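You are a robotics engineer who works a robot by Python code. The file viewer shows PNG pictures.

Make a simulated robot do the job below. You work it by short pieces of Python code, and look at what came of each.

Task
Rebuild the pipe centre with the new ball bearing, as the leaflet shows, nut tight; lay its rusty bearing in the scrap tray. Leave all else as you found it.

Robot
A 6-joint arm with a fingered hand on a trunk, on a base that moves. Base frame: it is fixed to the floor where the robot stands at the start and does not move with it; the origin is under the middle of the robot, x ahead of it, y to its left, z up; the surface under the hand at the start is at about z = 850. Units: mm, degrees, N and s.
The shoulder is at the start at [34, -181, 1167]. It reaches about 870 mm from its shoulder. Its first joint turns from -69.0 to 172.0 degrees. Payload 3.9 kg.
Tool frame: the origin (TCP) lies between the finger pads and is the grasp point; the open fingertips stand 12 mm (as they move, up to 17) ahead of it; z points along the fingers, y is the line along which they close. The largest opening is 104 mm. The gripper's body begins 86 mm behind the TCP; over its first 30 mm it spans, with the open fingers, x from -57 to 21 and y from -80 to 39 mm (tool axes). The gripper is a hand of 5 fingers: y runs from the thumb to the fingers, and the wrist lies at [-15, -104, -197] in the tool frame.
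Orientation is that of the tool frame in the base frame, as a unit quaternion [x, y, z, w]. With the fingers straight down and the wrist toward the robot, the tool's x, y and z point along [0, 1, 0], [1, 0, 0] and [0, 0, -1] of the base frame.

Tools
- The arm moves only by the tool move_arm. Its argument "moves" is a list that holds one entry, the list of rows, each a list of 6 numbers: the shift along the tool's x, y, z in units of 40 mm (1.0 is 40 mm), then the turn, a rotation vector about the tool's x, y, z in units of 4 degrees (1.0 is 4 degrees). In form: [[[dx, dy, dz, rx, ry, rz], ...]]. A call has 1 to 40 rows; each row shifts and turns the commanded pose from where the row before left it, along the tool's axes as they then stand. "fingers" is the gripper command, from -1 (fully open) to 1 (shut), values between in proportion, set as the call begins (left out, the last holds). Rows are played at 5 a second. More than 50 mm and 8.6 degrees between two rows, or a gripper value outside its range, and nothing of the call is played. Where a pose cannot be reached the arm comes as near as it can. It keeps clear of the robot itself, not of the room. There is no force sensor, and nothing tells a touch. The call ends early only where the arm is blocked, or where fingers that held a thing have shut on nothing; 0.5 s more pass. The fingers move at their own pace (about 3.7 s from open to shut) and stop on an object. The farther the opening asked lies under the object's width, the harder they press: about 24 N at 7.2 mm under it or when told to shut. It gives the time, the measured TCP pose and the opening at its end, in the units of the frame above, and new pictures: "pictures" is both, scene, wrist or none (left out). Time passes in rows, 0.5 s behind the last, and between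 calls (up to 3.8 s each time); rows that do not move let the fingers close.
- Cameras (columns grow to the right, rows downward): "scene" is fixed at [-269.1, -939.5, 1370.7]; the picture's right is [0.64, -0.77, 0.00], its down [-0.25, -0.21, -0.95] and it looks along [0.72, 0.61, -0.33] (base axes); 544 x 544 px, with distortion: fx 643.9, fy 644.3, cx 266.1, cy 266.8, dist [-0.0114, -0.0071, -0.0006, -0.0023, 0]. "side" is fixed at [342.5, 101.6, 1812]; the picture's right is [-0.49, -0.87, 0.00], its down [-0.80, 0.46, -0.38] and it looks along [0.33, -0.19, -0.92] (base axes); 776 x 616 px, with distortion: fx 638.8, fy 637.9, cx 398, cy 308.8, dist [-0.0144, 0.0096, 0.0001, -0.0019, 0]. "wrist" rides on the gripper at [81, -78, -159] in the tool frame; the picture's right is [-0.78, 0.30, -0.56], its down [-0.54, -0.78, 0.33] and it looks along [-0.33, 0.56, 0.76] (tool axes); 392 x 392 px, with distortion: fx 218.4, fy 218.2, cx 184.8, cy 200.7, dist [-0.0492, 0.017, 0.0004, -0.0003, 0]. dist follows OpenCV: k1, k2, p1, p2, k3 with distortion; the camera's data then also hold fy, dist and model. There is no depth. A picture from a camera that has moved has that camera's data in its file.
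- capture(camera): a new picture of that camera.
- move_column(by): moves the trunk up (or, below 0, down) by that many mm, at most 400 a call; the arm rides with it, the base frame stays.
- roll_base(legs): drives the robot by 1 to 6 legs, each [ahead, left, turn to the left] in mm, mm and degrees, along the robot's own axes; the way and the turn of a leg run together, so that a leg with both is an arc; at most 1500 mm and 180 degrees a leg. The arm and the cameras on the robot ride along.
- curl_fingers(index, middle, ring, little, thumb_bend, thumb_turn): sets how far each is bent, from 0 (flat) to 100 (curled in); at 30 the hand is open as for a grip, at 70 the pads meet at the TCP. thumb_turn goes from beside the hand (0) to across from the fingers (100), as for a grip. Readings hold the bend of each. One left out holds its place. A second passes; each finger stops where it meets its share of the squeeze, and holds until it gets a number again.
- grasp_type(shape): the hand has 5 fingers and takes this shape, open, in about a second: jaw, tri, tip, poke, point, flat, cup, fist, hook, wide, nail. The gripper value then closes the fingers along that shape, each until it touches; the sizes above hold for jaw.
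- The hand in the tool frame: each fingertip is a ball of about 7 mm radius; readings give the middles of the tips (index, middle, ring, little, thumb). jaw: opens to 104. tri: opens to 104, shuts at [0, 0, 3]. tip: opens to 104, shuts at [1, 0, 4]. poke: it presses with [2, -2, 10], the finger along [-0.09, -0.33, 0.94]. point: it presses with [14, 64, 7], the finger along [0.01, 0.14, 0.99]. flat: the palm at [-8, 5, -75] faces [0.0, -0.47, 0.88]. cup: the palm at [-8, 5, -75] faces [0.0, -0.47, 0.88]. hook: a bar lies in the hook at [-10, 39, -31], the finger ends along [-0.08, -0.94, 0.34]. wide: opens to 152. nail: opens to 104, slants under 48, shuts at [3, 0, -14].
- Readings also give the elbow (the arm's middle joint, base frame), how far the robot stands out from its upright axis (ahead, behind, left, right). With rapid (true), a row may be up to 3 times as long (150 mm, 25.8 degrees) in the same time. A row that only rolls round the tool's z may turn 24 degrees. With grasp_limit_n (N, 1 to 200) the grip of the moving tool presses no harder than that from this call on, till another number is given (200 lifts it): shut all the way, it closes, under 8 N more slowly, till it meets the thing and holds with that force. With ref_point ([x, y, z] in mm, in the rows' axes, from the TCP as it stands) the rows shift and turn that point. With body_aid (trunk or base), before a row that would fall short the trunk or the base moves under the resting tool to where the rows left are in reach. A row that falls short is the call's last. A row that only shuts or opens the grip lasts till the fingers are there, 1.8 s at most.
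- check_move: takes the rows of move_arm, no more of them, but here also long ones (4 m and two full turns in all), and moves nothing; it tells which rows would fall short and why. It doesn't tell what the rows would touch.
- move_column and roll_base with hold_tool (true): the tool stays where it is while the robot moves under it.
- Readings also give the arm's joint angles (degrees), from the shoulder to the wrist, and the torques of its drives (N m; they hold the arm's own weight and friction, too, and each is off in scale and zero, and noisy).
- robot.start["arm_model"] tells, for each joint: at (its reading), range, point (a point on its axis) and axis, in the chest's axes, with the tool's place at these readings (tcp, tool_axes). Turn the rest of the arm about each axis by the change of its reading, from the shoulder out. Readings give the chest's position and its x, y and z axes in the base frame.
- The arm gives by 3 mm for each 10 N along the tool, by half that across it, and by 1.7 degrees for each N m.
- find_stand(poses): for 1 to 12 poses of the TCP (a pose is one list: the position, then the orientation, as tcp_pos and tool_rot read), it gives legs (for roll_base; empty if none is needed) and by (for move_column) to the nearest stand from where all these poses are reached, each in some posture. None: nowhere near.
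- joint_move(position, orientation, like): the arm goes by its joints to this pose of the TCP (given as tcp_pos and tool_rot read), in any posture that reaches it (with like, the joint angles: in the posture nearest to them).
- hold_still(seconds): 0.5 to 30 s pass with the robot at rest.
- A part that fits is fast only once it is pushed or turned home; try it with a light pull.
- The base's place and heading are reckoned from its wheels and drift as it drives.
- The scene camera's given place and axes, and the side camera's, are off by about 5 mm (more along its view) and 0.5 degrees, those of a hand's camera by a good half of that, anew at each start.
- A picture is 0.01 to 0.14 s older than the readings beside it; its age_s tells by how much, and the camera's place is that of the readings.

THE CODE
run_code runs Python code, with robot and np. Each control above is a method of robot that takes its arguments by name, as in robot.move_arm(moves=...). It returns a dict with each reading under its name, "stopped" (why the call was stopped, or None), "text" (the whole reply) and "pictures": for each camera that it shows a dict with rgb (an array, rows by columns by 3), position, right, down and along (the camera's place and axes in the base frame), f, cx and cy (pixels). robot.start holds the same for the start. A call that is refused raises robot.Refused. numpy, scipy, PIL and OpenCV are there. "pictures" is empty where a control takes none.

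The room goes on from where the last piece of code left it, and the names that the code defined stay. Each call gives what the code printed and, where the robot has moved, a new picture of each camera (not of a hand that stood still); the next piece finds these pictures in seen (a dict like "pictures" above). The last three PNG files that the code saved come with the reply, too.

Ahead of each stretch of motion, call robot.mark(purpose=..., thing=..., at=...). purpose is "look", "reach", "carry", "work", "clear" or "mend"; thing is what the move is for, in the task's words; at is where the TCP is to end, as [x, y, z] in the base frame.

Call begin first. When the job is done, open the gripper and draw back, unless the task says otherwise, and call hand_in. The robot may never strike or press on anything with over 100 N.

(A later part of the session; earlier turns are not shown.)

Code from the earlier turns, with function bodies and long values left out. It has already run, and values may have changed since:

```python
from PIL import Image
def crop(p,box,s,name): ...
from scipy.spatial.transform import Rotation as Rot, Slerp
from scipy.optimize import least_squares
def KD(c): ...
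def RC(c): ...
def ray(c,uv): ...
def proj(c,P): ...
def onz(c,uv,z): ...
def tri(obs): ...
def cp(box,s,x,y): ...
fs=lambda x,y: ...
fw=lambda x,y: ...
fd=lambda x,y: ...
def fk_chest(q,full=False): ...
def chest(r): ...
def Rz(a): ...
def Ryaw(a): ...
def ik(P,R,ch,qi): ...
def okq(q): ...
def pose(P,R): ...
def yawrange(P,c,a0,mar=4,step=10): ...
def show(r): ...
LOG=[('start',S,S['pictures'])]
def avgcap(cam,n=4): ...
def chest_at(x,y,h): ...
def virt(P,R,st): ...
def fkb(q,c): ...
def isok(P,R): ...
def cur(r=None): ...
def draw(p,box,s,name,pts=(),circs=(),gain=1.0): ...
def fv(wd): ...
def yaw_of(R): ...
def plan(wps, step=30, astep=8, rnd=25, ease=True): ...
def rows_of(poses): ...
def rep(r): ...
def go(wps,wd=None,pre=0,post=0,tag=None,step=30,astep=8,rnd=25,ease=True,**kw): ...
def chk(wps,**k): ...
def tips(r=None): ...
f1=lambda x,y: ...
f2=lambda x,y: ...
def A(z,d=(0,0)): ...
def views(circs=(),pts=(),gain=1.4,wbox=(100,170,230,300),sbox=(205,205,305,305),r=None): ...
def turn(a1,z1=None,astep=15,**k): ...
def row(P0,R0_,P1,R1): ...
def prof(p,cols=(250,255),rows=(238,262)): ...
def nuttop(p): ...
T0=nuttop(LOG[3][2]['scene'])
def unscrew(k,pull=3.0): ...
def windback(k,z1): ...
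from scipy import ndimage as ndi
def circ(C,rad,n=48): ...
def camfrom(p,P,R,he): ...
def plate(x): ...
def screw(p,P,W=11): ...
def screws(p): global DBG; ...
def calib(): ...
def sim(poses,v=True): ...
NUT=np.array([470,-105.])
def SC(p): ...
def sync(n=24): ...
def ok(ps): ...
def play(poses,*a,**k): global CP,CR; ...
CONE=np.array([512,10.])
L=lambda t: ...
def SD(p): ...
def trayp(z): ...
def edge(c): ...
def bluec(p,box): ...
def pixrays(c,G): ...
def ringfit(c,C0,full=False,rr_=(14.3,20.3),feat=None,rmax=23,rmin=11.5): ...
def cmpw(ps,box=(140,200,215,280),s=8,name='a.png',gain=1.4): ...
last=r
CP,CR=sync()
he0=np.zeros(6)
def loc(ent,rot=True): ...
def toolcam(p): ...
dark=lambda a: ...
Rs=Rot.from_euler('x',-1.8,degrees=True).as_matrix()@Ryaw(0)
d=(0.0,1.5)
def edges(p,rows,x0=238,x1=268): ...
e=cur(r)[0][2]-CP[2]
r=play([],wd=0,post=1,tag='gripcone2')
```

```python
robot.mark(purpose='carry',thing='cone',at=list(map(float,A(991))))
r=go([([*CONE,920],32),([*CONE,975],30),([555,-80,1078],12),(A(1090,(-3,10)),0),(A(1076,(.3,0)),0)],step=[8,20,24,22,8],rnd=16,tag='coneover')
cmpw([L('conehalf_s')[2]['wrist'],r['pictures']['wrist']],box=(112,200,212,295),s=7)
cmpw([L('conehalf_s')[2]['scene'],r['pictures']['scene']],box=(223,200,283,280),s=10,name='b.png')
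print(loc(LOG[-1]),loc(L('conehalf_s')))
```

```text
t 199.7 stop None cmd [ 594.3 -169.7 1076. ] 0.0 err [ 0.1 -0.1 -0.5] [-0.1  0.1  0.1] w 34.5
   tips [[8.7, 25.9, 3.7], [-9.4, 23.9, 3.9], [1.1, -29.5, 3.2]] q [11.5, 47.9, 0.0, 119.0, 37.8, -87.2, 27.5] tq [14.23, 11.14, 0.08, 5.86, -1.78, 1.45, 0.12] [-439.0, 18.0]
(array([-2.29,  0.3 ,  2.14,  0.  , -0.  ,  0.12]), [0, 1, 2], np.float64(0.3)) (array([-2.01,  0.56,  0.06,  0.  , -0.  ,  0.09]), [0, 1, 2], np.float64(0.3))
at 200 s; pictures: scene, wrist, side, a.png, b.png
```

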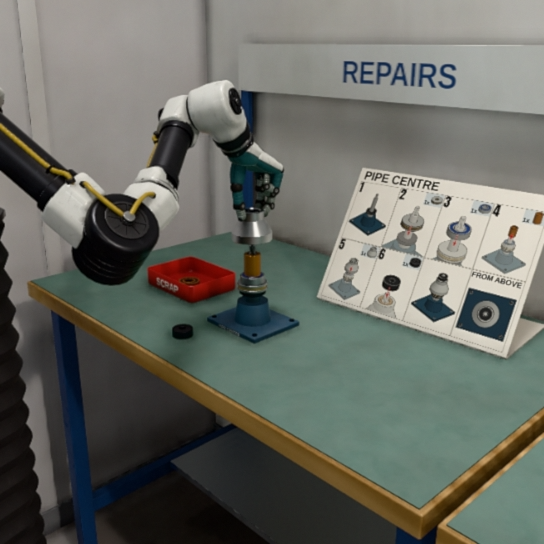

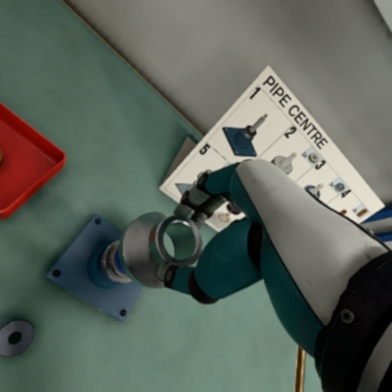

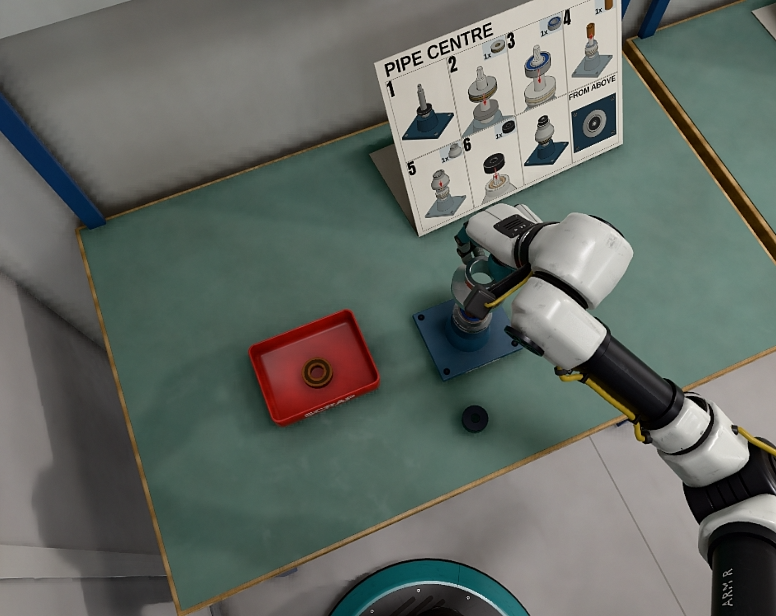

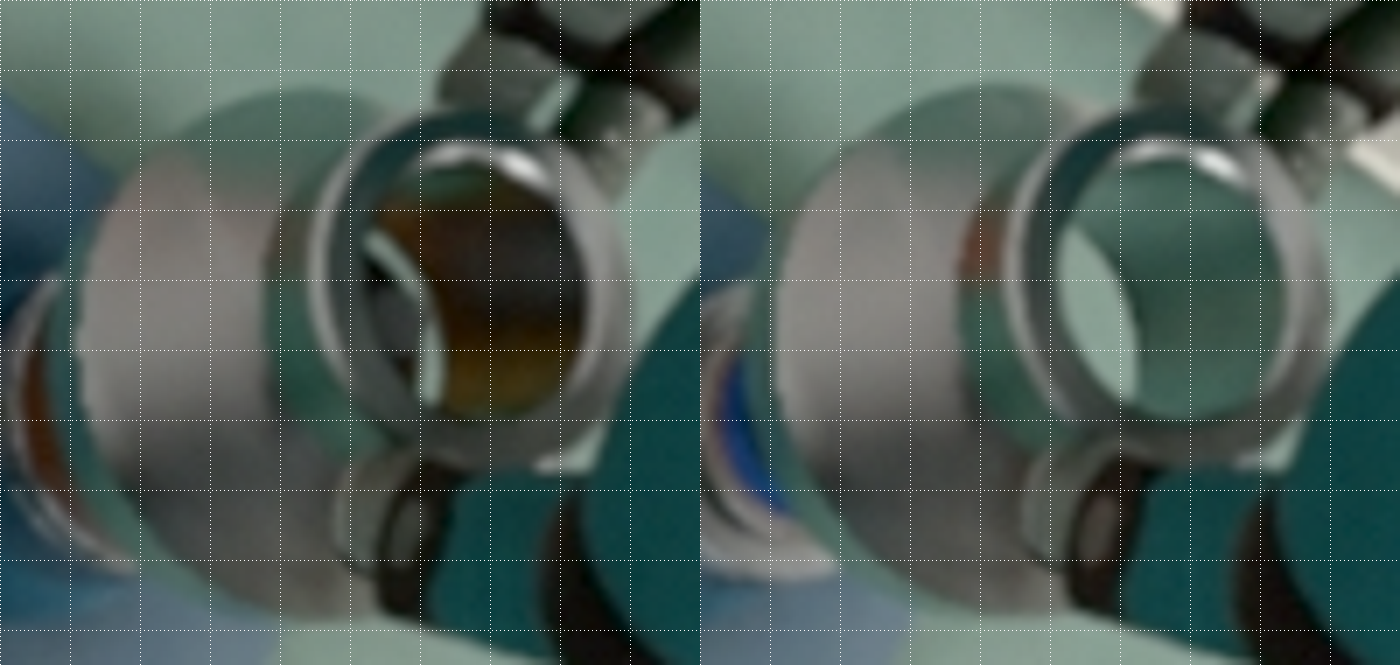

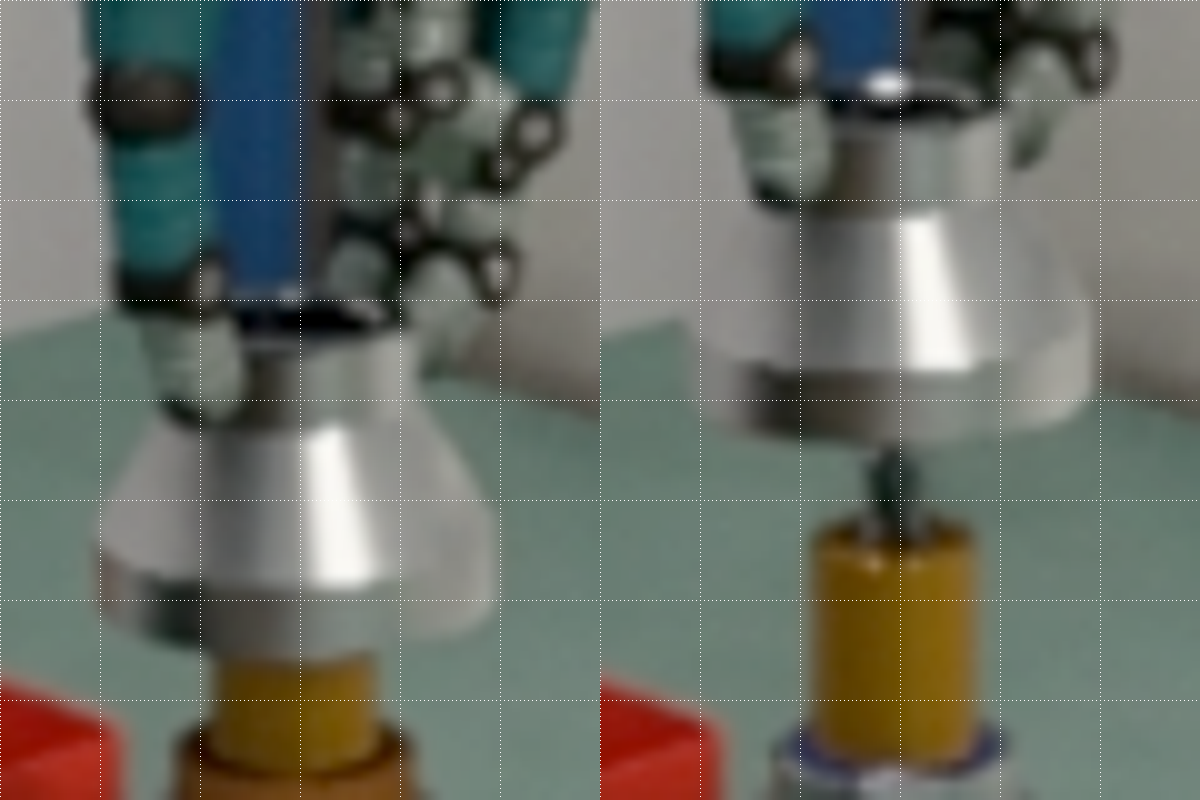

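```python
d=(.4,0)
r=go([(A(1040,d),0),(A(1022,d),0)],step=[7,2.2],rnd=0,tag='conein1');print(loc(LOG[-1]))
e=cur(r)[0][2]-CP[2]
if e<1.5 and r['joint torques'][5]>1.05:
    r=go([(A(1009,d),0),(A(989,d),0)],step=[4,2.2],rnd=0,tag='conein2');print(loc(LOG[-1]))
views([(A(993.7),23.5),(A(939),37.5)])
```

```text
t 202.8 stop None cmd [ 594.4 -169.7 1022. ] 0.0 err [-0.2  1.6 -0.7] [-0.1  0.1  0.1] w 33.7
   tips [[8.7, 25.9, 3.7], [-9.2, 25.1, 3.9], [-0.8, -28.2, 3.0]] q [6.8, 42.8, 0.0, 115.4, 32.1, -81.3, 24.1] tq [13.53, 10.62, -0.23, 6.91, -1.61, 1.59, 0.14] [-439.0, 18.0]
(array([-2.79,  0.58,  1.57,  0.  , -0.  ,  0.16]), [0, 1, 2], np.float64(0.3))
t 205.7 stop None cmd [ 594.4 -169.7  989. ] 0.0 err [ 0.5 -0.3  3. ] [-0.2  0.   0.1] w 33.8
   tips [[8.7, 25.9, 3.7], [-9.2, 25.1, 3.9], [-0.4, -28.0, 2.4]] q [5.0, 39.7, 0.0, 112.5, 29.1, -77.6, 21.7] tq [11.4, 8.86, -0.36, 6.06, -0.9, 1.16, 0.16] [-439.0, 18.0]
(array([-2.08,  0.44,  3.17, -0.  , -0.  ,  0.14]), [0, 1, 2], np.float64(0.2))
at 206 s; pictures: scene, wrist, side, a.png
```

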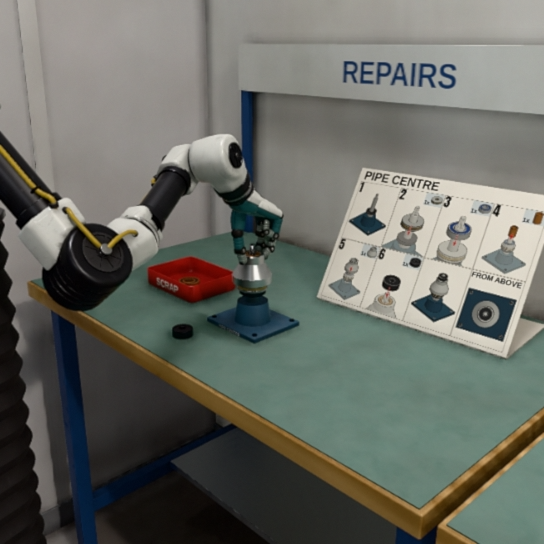

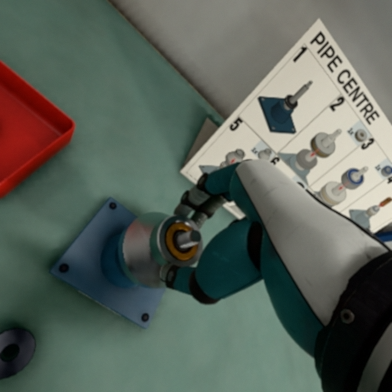

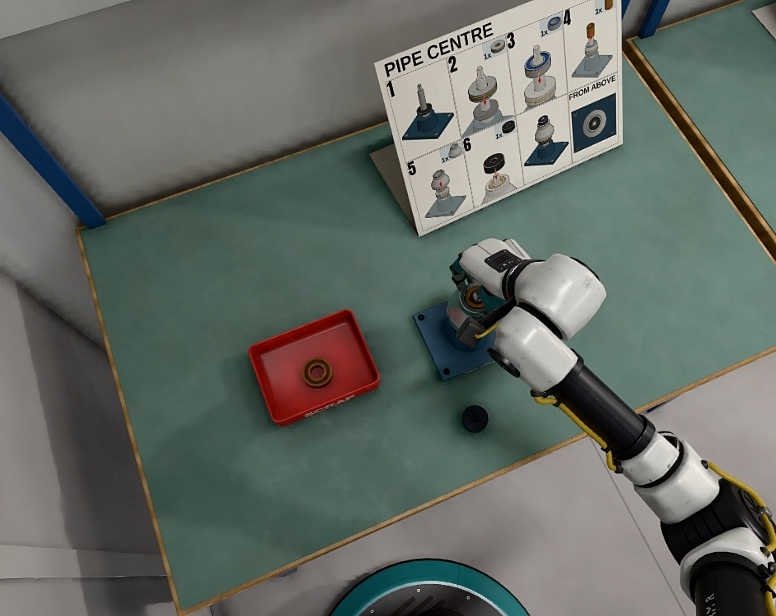

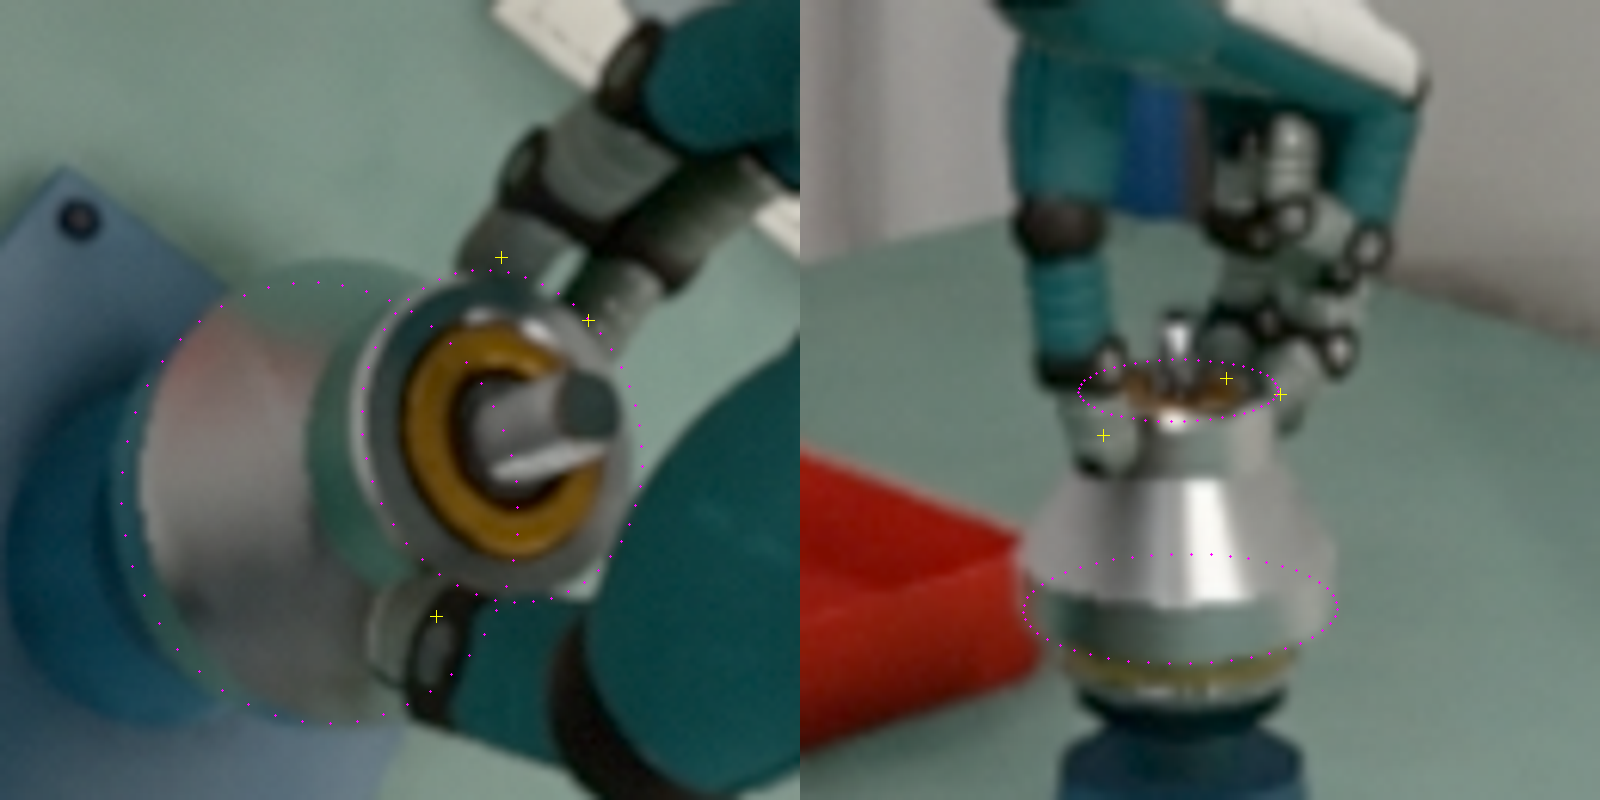

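```python
robot.mark(purpose='clear',thing='cone',at=list(map(float,A(1040))))
r=play([(A(990.5,d),Ryaw(0))],wd=58,post=1,tag='conerel2')
robot.mark(purpose='reach',thing='nut',at=[*map(float,NUT),863])
ps=plan([(A(1042,d),0),([560,-135,1045],0),([495,-98,985],0),([*NUT,925],0),([*NUT,886],0)],step=[18,26,30,30,16],rnd=20);sim(ps)
r=play(ps,wd=52,tag='overnut2')
views([([*NUT,866],18.5),([*NUT,851],18.5)],sbox=(140,270,240,370))
cmpw([L('nutabove')[2]['scene'],r['pictures']['scene']],box=(223,238,283,303),s=10,name='b.png')
```

```text
t 207.4 stop None cmd [ 594.4 -169.7  990.5] 0.0 err [ 0.2 -1.6 -0.4] [-0.1  0.1  0.1] w 59.1
   tips [[8.7, 37.0, 4.2], [-8.3, 36.9, 4.6], [-0.3, -36.9, 2.5]] q [4.9, 39.9, 0.0, 112.2, 29.4, -77.2, 21.7] tq [9.23, 9.28, 0.02, 5.32, -0.99, 0.7, 0.13] [-439.0, 18.0]
n 14 min [-20.  24. 112.   9. -86.  22.] max [  7.  45. 133.  33. -66.  31.] step 5.1 err 0.0 True
t 211.2 stop None cmd [ 470. -105.  886.] 0.0 err [ 1.7 -0.7 -1.2] [-0.1 -0.1  0.2] w 51.6
   tips [[8.2, 33.4, 4.4], [-8.1, 32.1, 3.1], [0.0, -33.4, 2.9]] q [-19.6, 23.5, 0.0, 123.2, 9.0, -66.5, 22.1] tq [4.33, 4.78, -0.02, 6.49, -0.9, 0.66, 0.04] [-439.0, 18.0]
at 211 s; pictures: scene, wrist, side, a.png, b.png
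```

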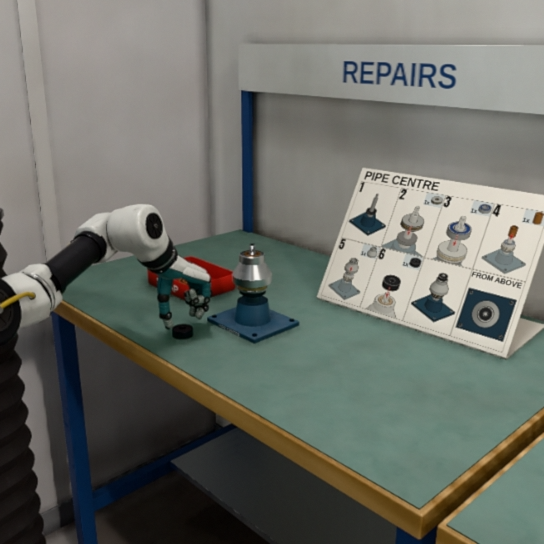

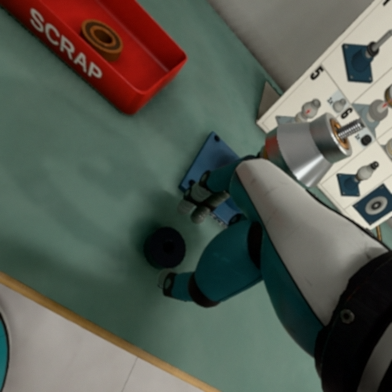

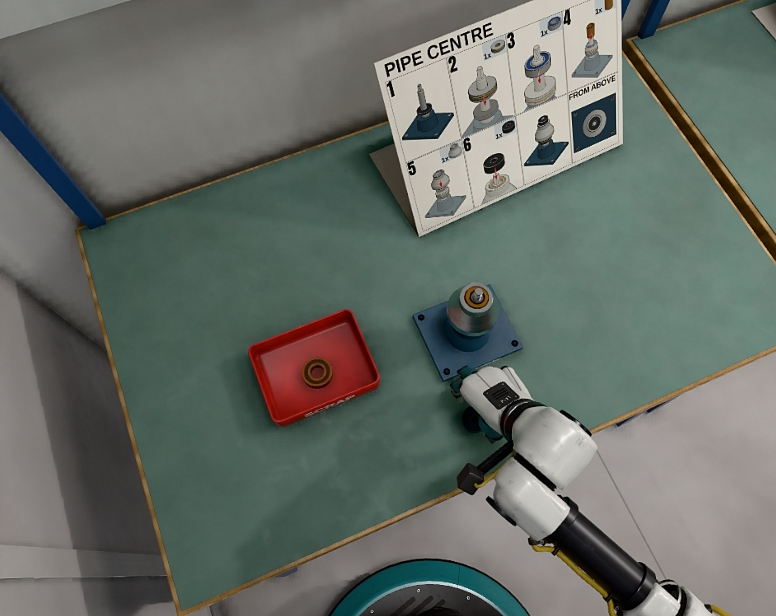

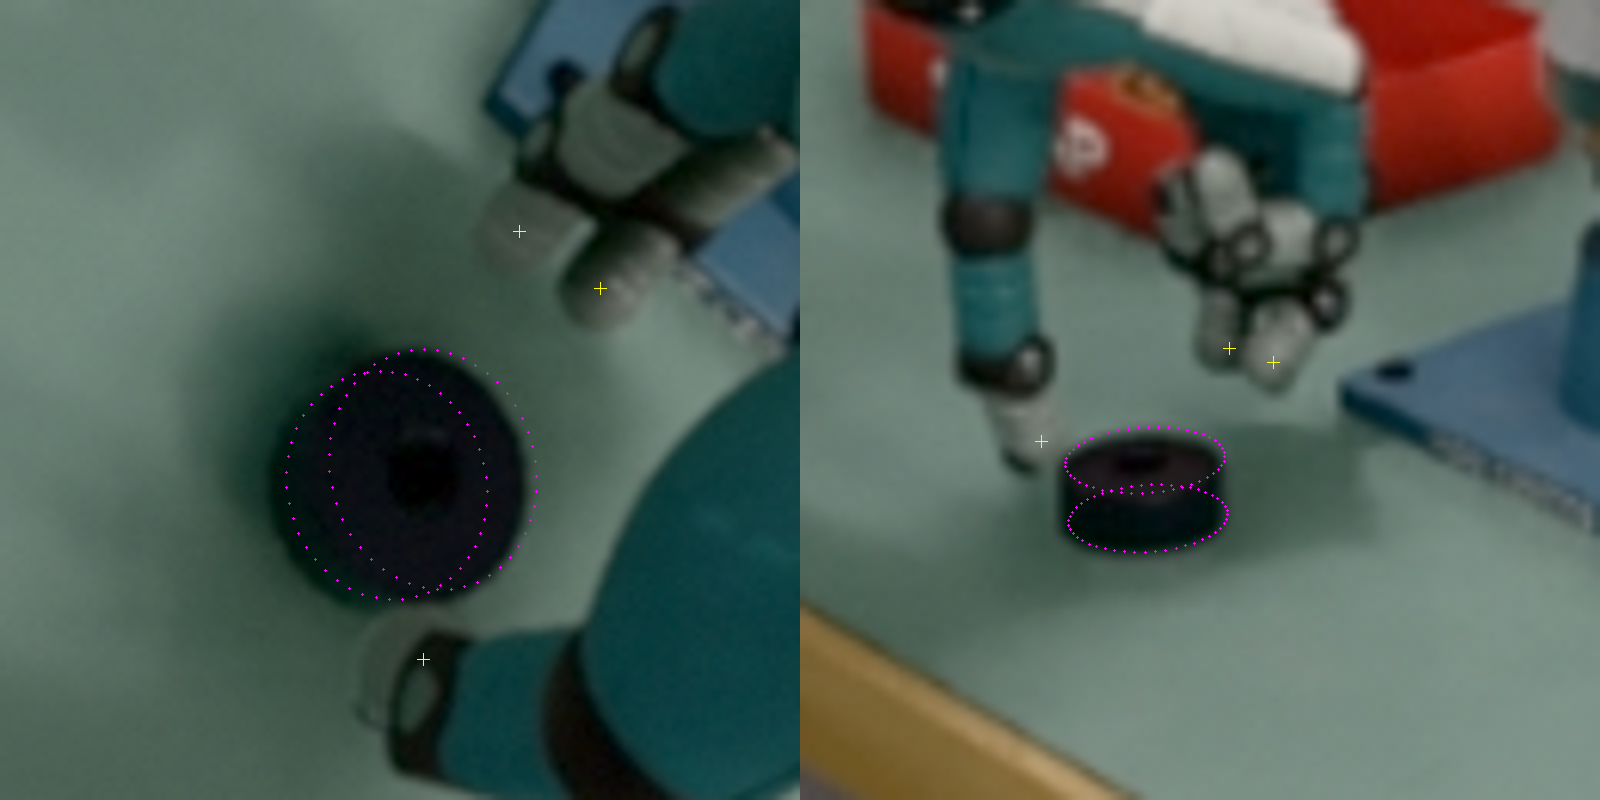

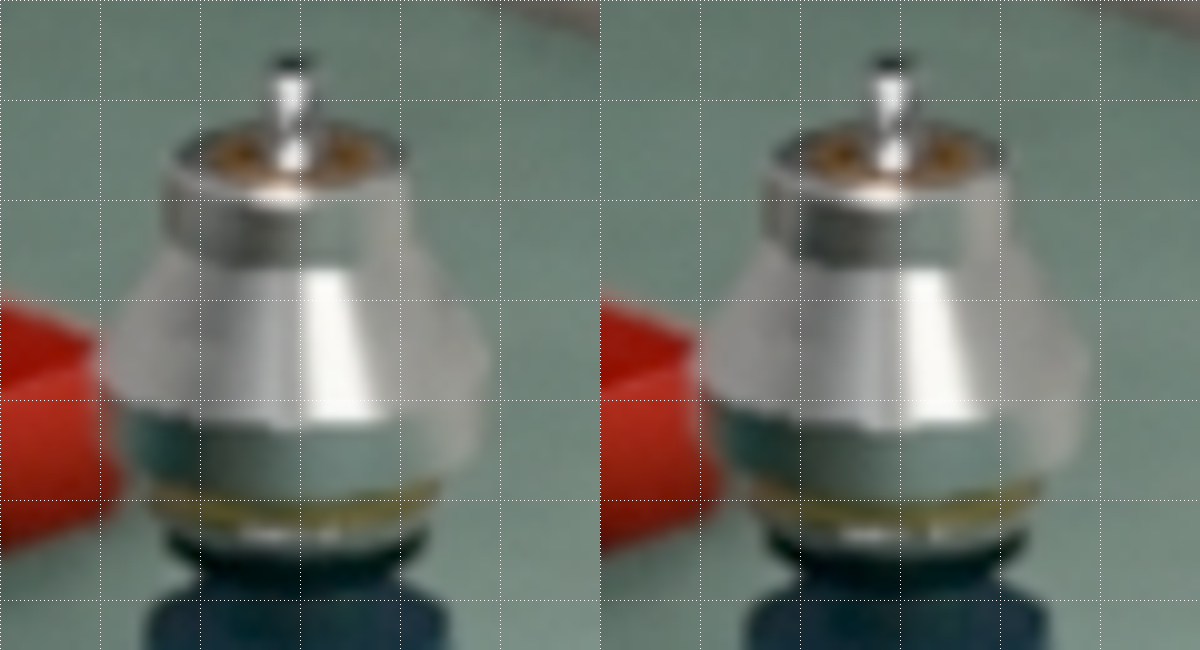

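```python
r=go([([NUT[0]-.3,NUT[1]+.5,863.2],0)],step=7,tag='atnut2')
r=play([],wd=0,post=1,tag='gripnut2',grasp_limit_n=14)
if 27<r['grip_width']<36:
    robot.mark(purpose='carry',thing='nut',at=list(map(float,A(1012))))
    ps=plan([([*NUT,880],0),([*NUT,925],0),([495,-98,990],0),([565,-140,1048],0),(A(1044,(0,2)),0),(A(1028,(.5,.3)),0)],step=[8,24,30,28,14,6],rnd=16);sim(ps)
    r=play(ps,tag='nutover');print(loc(LOG[-1]))
cmpw([L('gripnut')[2]['wrist'],L('gripnut2')[2]['wrist'],r['pictures']['wrist']],s=7,gain=2.2)
cmpw([L('flip')[2]['scene'],r['pictures']['scene']],box=(228,222,278,272),s=12,name='b.png',gain=1.6)
```

```text
t 212.7 stop None cmd [ 469.7 -104.5  863.2] 0.0 err [ 0.8  0.7 -0.8] [-0.1  0.1  0.2] w 51.6
   tips [[8.2, 33.4, 4.4], [-8.1, 32.1, 3.1], [0.0, -33.4, 2.9]] q [-19.7, 21.1, 0.0, 119.5, 7.8, -62.9, 20.2] tq [4.49, 5.39, 0.03, 5.81, -0.87, 0.88, 0.13] [-439.0, 18.0]
t 214.7 stop None cmd [ 469.7 -104.5  863.2] 0.0 err [ 1.1  0.4 -0.7] [-0.1 -0.1  0.2] w 32.2
   tips [[8.9, 20.6, 3.8], [-9.0, 20.3, 3.0], [0.3, -28.4, 3.2]] q [-19.7, 21.2, 0.0, 119.5, 7.8, -62.9, 20.2] tq [3.64, 5.08, -0.15, 6.51, -0.86, 0.75, 0.08] [-439.0, 18.0]
n 17 min [-20.  22. 114.   9. -86.  21.] max [  9.  45. 133.  34. -63.  31.] step 5.1 err 0.0 True
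t 219.4 stop None cmd [ 594.5 -169.4 1028. ] 0.0 err [0.5 0.3 0.9] [-0.1  0.1  0.2] w 31.8
   tips [[8.1, 19.0, 4.2], [-7.6, 20.4, 3.7], [0.3, -28.4, 3.2]] q [7.5, 43.3, 0.0, 115.5, 32.8, -81.8, 24.2] tq [10.09, 10.01, 0.16, 5.07, -0.97, 0.95, 0.18] [-439.0, 18.0]
(array([-1.72,  0.84,  1.37,  0.  , -0.  ,  0.14]), [0, 1, 2], np.float64(0.4))
at 219 s; pictures: scene, wrist, side, a.png, b.png
```

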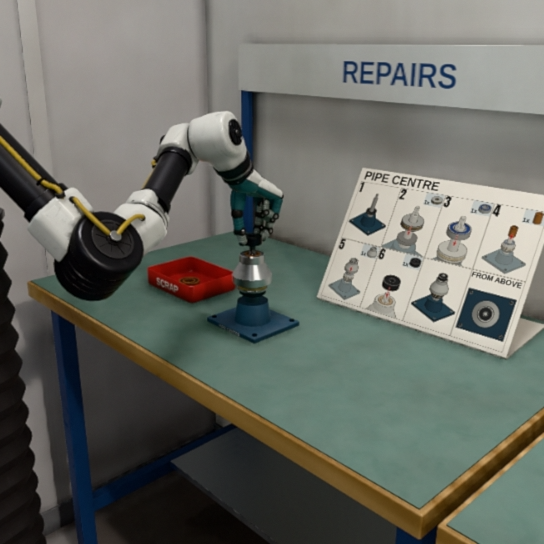

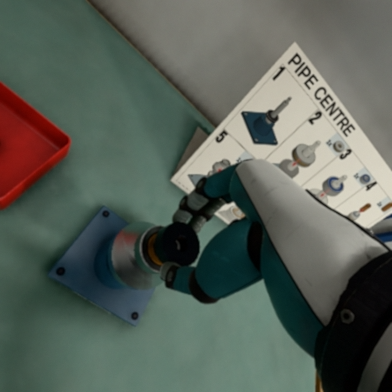

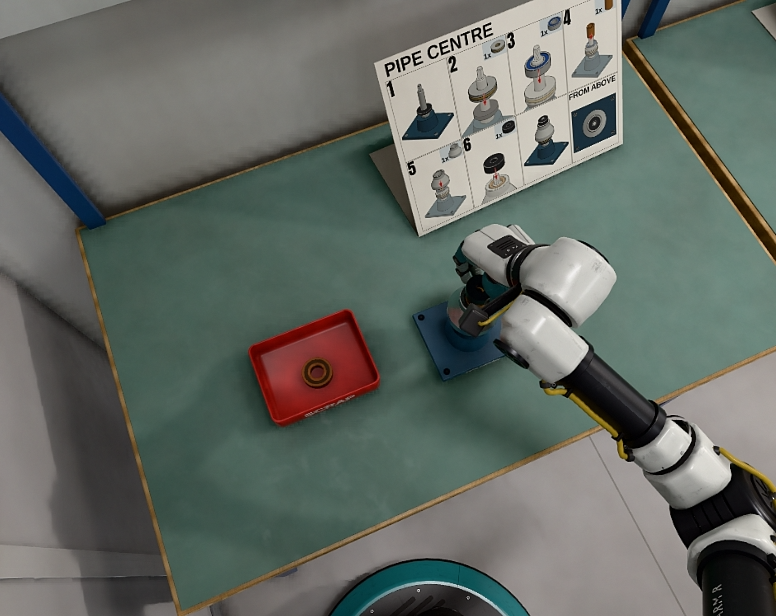

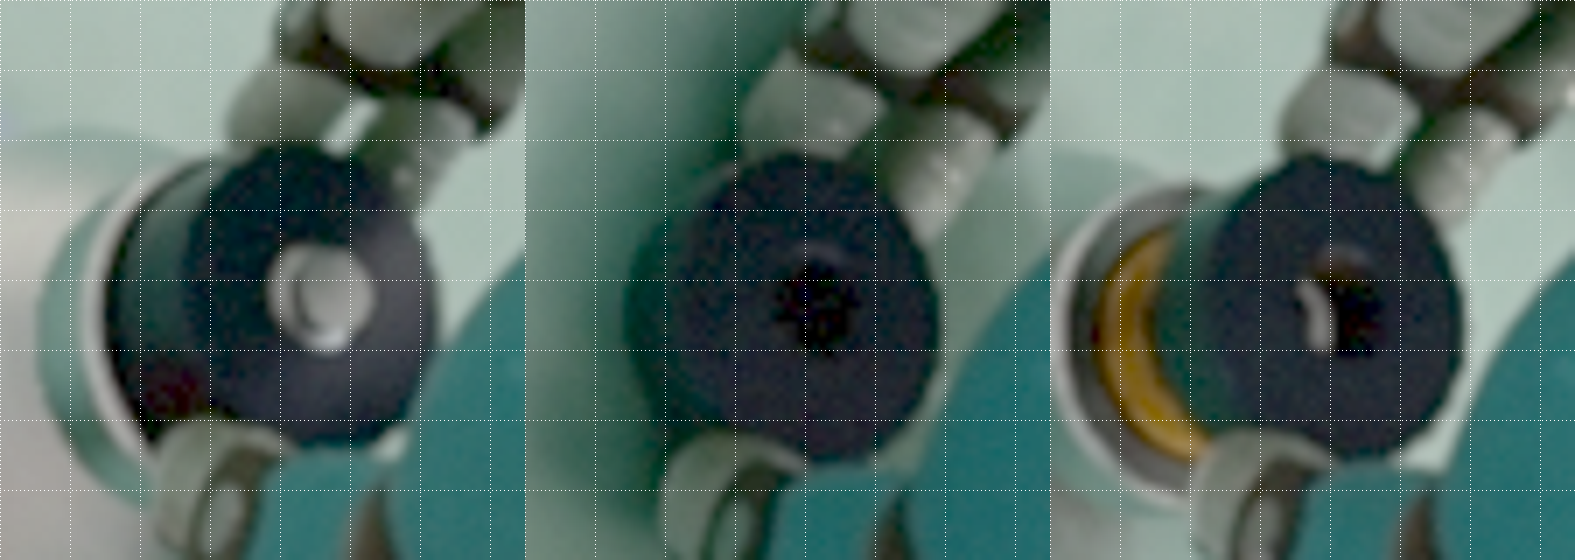

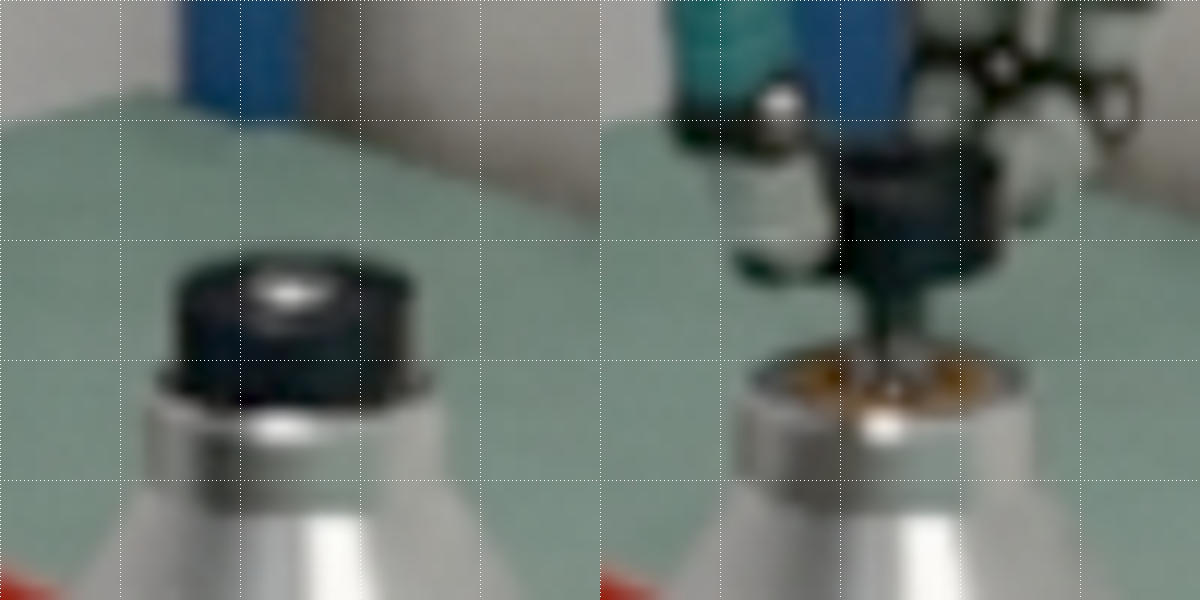

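```python
wa=avgcap('wrist',4);sa=avgcap('scene',4)
LOG.append(('nutover_s',last,{'wrist':wa,'scene':sa}))
def lcam(ent):
    x=loc(ent)[0];P,R=ent[1]['cmd'];return camfrom(ent[2]['wrist'],P+x[:3],Rot.from_rotvec(x[3:],degrees=True).as_matrix()@R,he0)
# axis as seen in this same frame: sleeve's top ring and new bearing on the shaft
yel=lambda a:(a[:,0]-a[:,2])/(a.sum(1)+30)
for t in('overcone_s','atcone','gripcone','conein2','conerel2'):
    print(t,ringfit(lcam(L(t)),A(993.3),rr_=(10.5,15.5),feat=yel,rmax=19.5,rmin=13)[0])
print('brg',ringfit(lcam(L('newin1')),A(996.5))[0])
def edgefit(c,C,rad,angs,w_=3.5):
    C=np.array(C,float);g=c['rgb'].astype(float).mean(2)
    for it in range(3):
        pts=[]
        for a in np.radians(angs):
            rs=np.linspace(rad-w_,rad+w_,29);u=np.array([np.cos(a),np.sin(a),0]);uv=proj(c,C+rs[:,None]*u)
            v=ndi.map_coordinates(g,[uv[:,1],uv[:,0]],order=3);gr=np.abs(np.gradient(v))**2;pts.append((C+(gr*rs).sum()/gr.sum()*u)[:2])
        pts=np.array(pts);s=least_squares(lambda z:np.linalg.norm(pts-z[:2],axis=1)-z[2],np.r_[C[:2],rad],loss='soft_l1',f_scale=.3);C[:2]=s.x[:2];rad=s.x[2]
    return C,round(rad,2),np.std(s.fun).round(2)
c=lcam(LOG[-1])
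for z in(1029.5,1031,1032.5): print(z,edgefit(c,A(z,(-2,0)),19,np.arange(-135,40,5)))
for t in('oversleeve_s','overold_s'): print(t,edgefit(lcam(L(t)),A(1011.3),5,np.arange(-135,46,10),2.5))
Cn=edgefit(c,A(1031,(-2,0)),19,np.arange(-135,40,5))[0]
Image.fromarray(np.hstack([draw(c,(135,210,210,280),10,None,circs=[(Cn,19),(Cn,6.5),(Cn-[0,0,14.5],19)],gain=2),draw(c,(135,210,210,280),10,None,circs=[(A(993.3),15.7),(A(1011.5),5),(A(1031),19)],gain=2)])).save('a.png')
def redge(p,rows):
    o=[]
    for y in rows:
        v=p['rgb'][y,257:267].astype(float).mean(1);m=(v[:2].mean()+v[-2:].mean())/2;j=np.argmax(v>m);o.append(round(float(257+j-(v[j]-m)/(v[j]-v[j-1])),2))
    return o
print(redge(sa,range(236,244)),redge(L('overnut')[2]['scene'],range(246,253)))
```

```text
overcone_s [ 592.94 -168.26  993.3 ]
atcone [ 592.66 -168.29  993.3 ]
gripcone [ 592.58 -168.38  993.3 ]
conein2 [ 592.59 -168.77  993.3 ]
conerel2 [ 592.71 -168.78  993.3 ]
brg [ 593.11 -168.15  996.5 ]
1029.5 (array([ 591.22, -169.45, 1029.5 ]), np.float64(20.57), np.float64(0.56))
1031 (array([ 590.5 , -168.69, 1031.  ]), np.float64(20.39), np.float64(0.56))
1032.5 (array([ 589.79, -167.93, 1032.5 ]), np.float64(20.2), np.float64(0.56))
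oversleeve_s (array([ 593.47, -169.  , 1011.3 ]), np.float64(6.43), np.float64(0.49))
overold_s (array([ 594.42, -170.13, 1011.3 ]), np.float64(5.61), np.float64(0.17))
[261.25, 261.0, 260.92, 261.07, 261.83, 261.28, 261.08, 260.9] [262.11, 261.8, 261.67, 261.65, 261.62, 261.67, 261.71]
at 219 s; pictures: a.png
```

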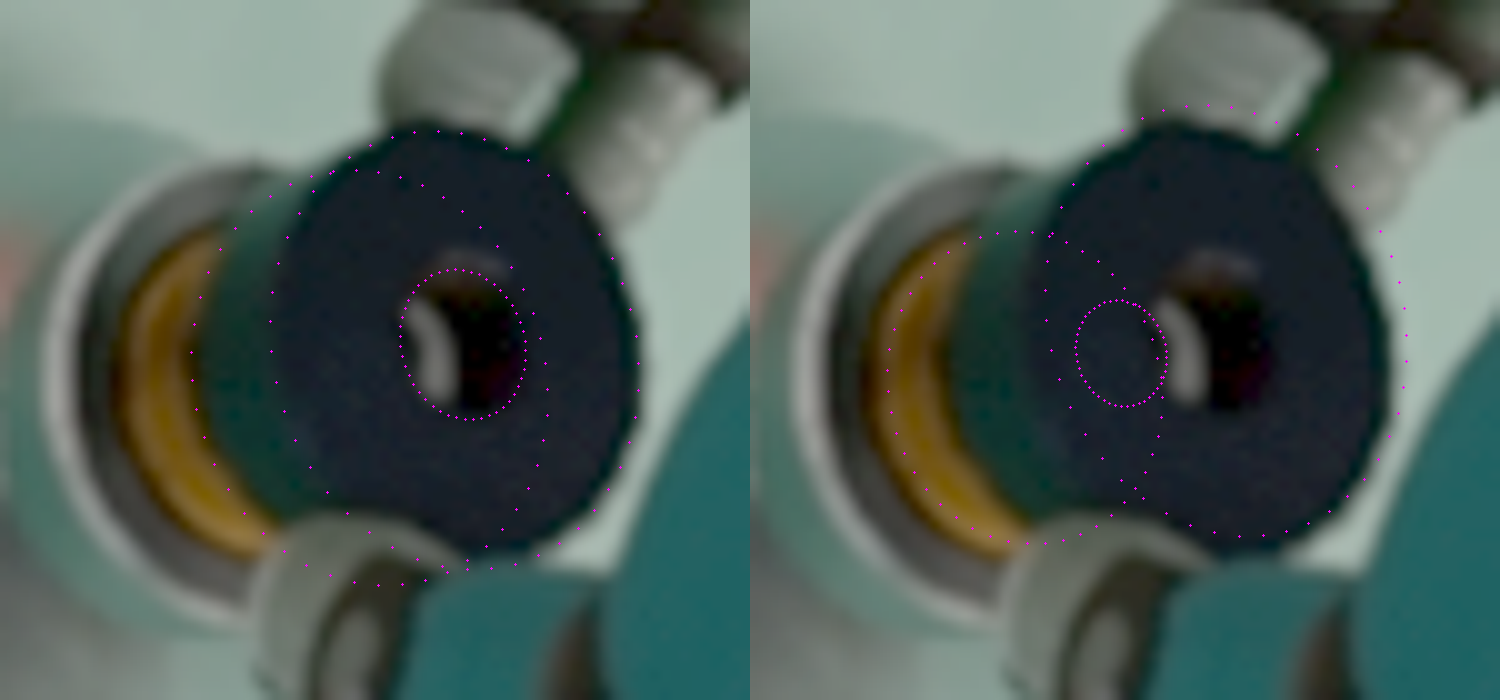

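```python
d=(2.35,.6)
r=go([(A(1026.5,d),0),(A(1018,d),0)],step=[1.5,1.5],rnd=0,tag='nutin1');print(loc(LOG[-1]))
c=lcam(LOG[-1]);print(edgefit(c,A(1021,(-1,0)),19,np.arange(-135,40,5)),redge(r['pictures']['scene'],range(241,249)))
cmpw([wa,r['pictures']['wrist']],s=8,gain=2.2)
cmpw([sa,r['pictures']['scene']],box=(228,222,278,272),s=12,name='b.png',gain=1.6)
```

```text
t 221.4 stop None cmd [ 596.4 -169.1 1018. ] 0.0 err [ 0.4  0.2 -0.4] [-0.1  0.1  0.2] w 31.8
   tips [[8.1, 19.0, 4.2], [-7.6, 20.4, 3.7], [0.3, -28.4, 3.2]] q [7.4, 41.7, 0.0, 114.2, 31.5, -81.0, 23.0] tq [10.89, 9.11, -0.06, 4.88, -1.08, 0.96, 0.06] [-439.0, 18.0]
(array([-2.29,  0.6 ,  1.98,  0.  , -0.  ,  0.18]), [0, 1, 2], np.float64(0.3))
(array([ 592.02, -168.89, 1021.  ]), np.float64(20.49), np.float64(0.54)) [261.59, 261.2, 261.07, 261.09, 261.26, 261.31, 261.33, 261.26]
at 221 s; pictures: scene, wrist, side, a.png, b.png
```

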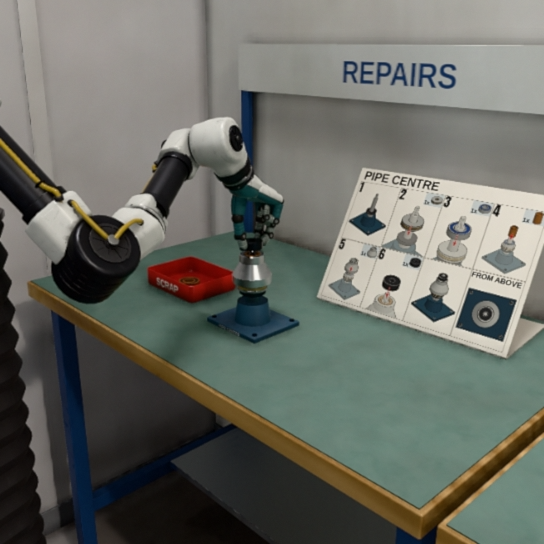

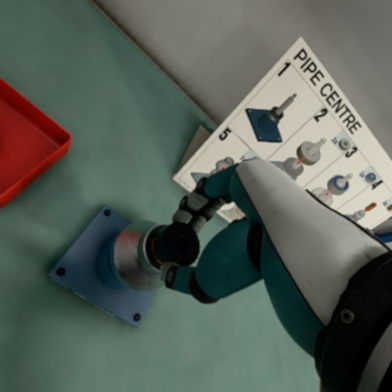

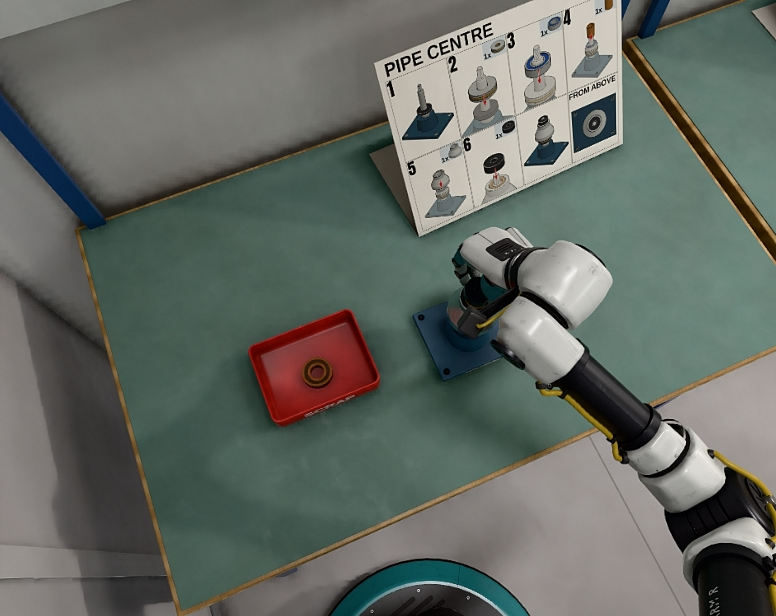

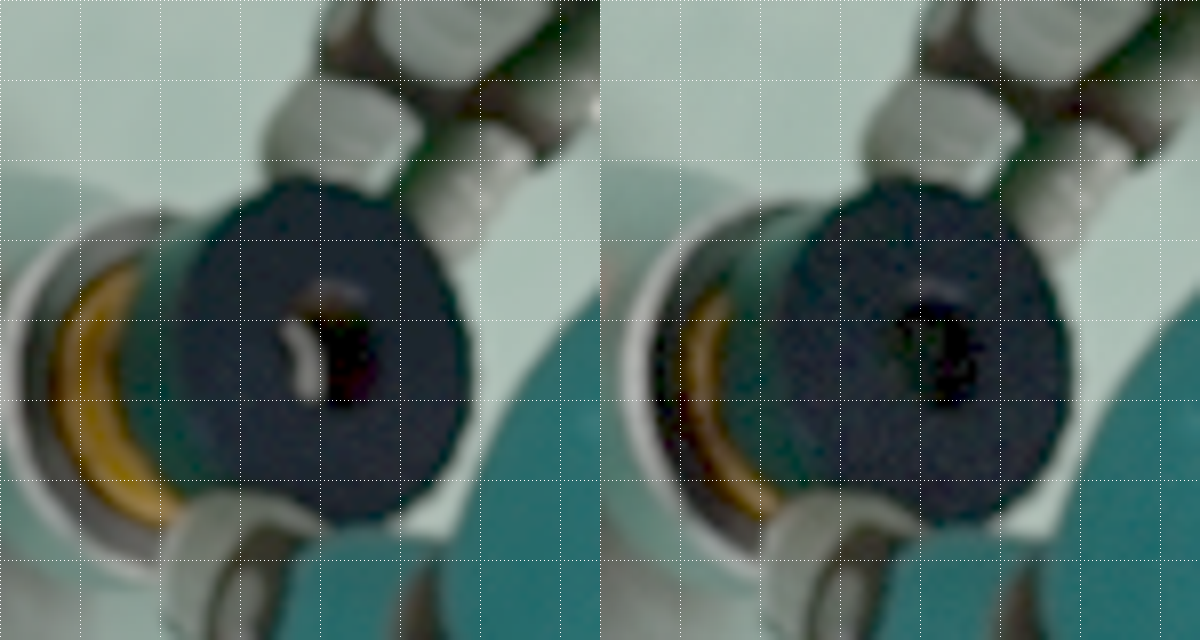

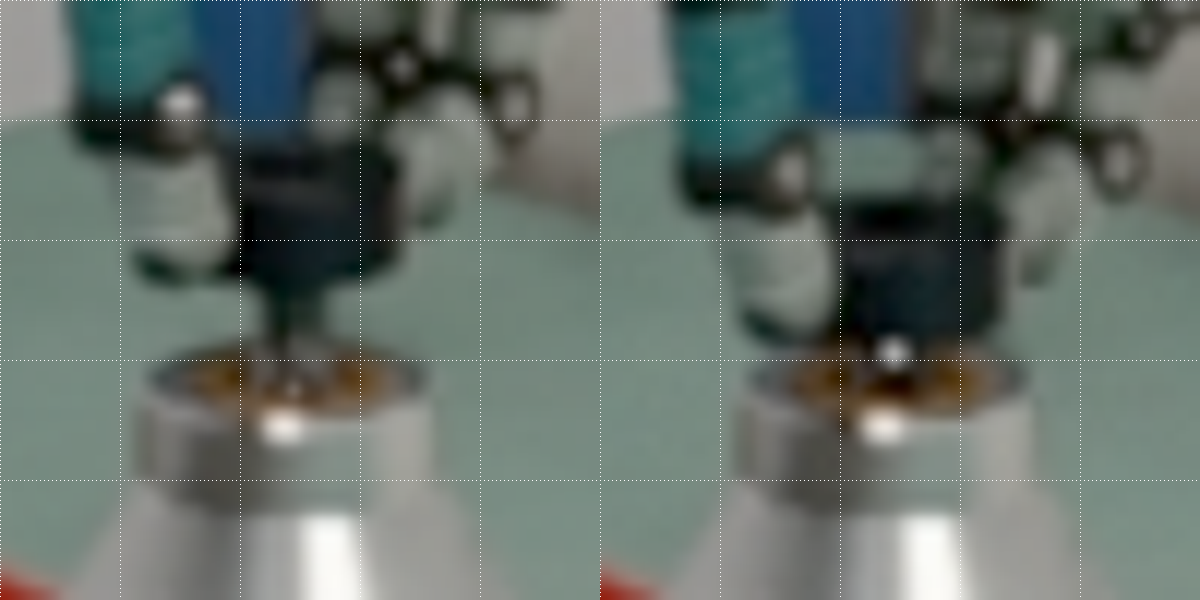

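```python
robot.mark(purpose='work',thing='nut',at=list(map(float,A(1006))))
r=go([(A(1010.8,d),0)],step=2,tag='nutin2');print(loc(LOG[-1]),(T0-nuttop(r['pictures']['scene']))*1.99)
def N_(a,z,off): return (A(z,(off*np.cos(np.radians(a)),.3+off*np.sin(np.radians(a)))),Ryaw(a))
an=np.r_[-4,np.linspace(-11,-81,10),-85]
r=play([N_(a,1010.8+a*1.5/360,2.4) for a in an],tag='screw0');print((T0-nuttop(r['pictures']['scene']))*1.99)
cmpw([L('grip9')[2]['wrist'],r['pictures']['wrist']],s=8,gain=2.2)
cmpw([L('grip9')[2]['scene'],L('nutin2')[2]['scene'],r['pictures']['scene']],box=(228,222,278,272),s=10,name='b.png',gain=1.6)
```

```text
t 222.6 stop None cmd [ 596.4 -169.1 1010.8] 0.0 err [0.1 0.  4.4] [-0.2 -0.2  0.2] w 32.1
   tips [[8.1, 19.0, 4.2], [-7.6, 20.4, 3.7], [0.3, -28.4, 3.2]] q [7.0, 41.5, 0.0, 113.9, 31.1, -80.2, 22.8] tq [7.59, 8.46, -0.18, 2.66, -0.36, 0.04, 0.01] [-439.0, 18.0]
(array([-1.45,  0.26,  5.14,  0.  , -0.01,  0.15]), [0, 1, 2], np.float64(0.7)) 6.616457292878167
t 225.3 stop None cmd [ 594.2 -171.8 1010.4] -85.0 err [ 1.4 -0.3  4.9] [-0.1 -0.2  0. ] w 31.5
   tips [[9.6, 19.5, 4.5], [-9.3, 20.3, 3.1], [-0.2, -26.9, 3.3]] q [28.0, 10.6, 0.0, 89.7, -30.5, -113.2, 74.7] tq [11.83, 3.48, -0.17, 3.13, -0.3, 0.19, 0.17] [-439.0, 18.0]
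6.153784311835818
at 225 s; pictures: scene, wrist, side, a.png, b.png
```

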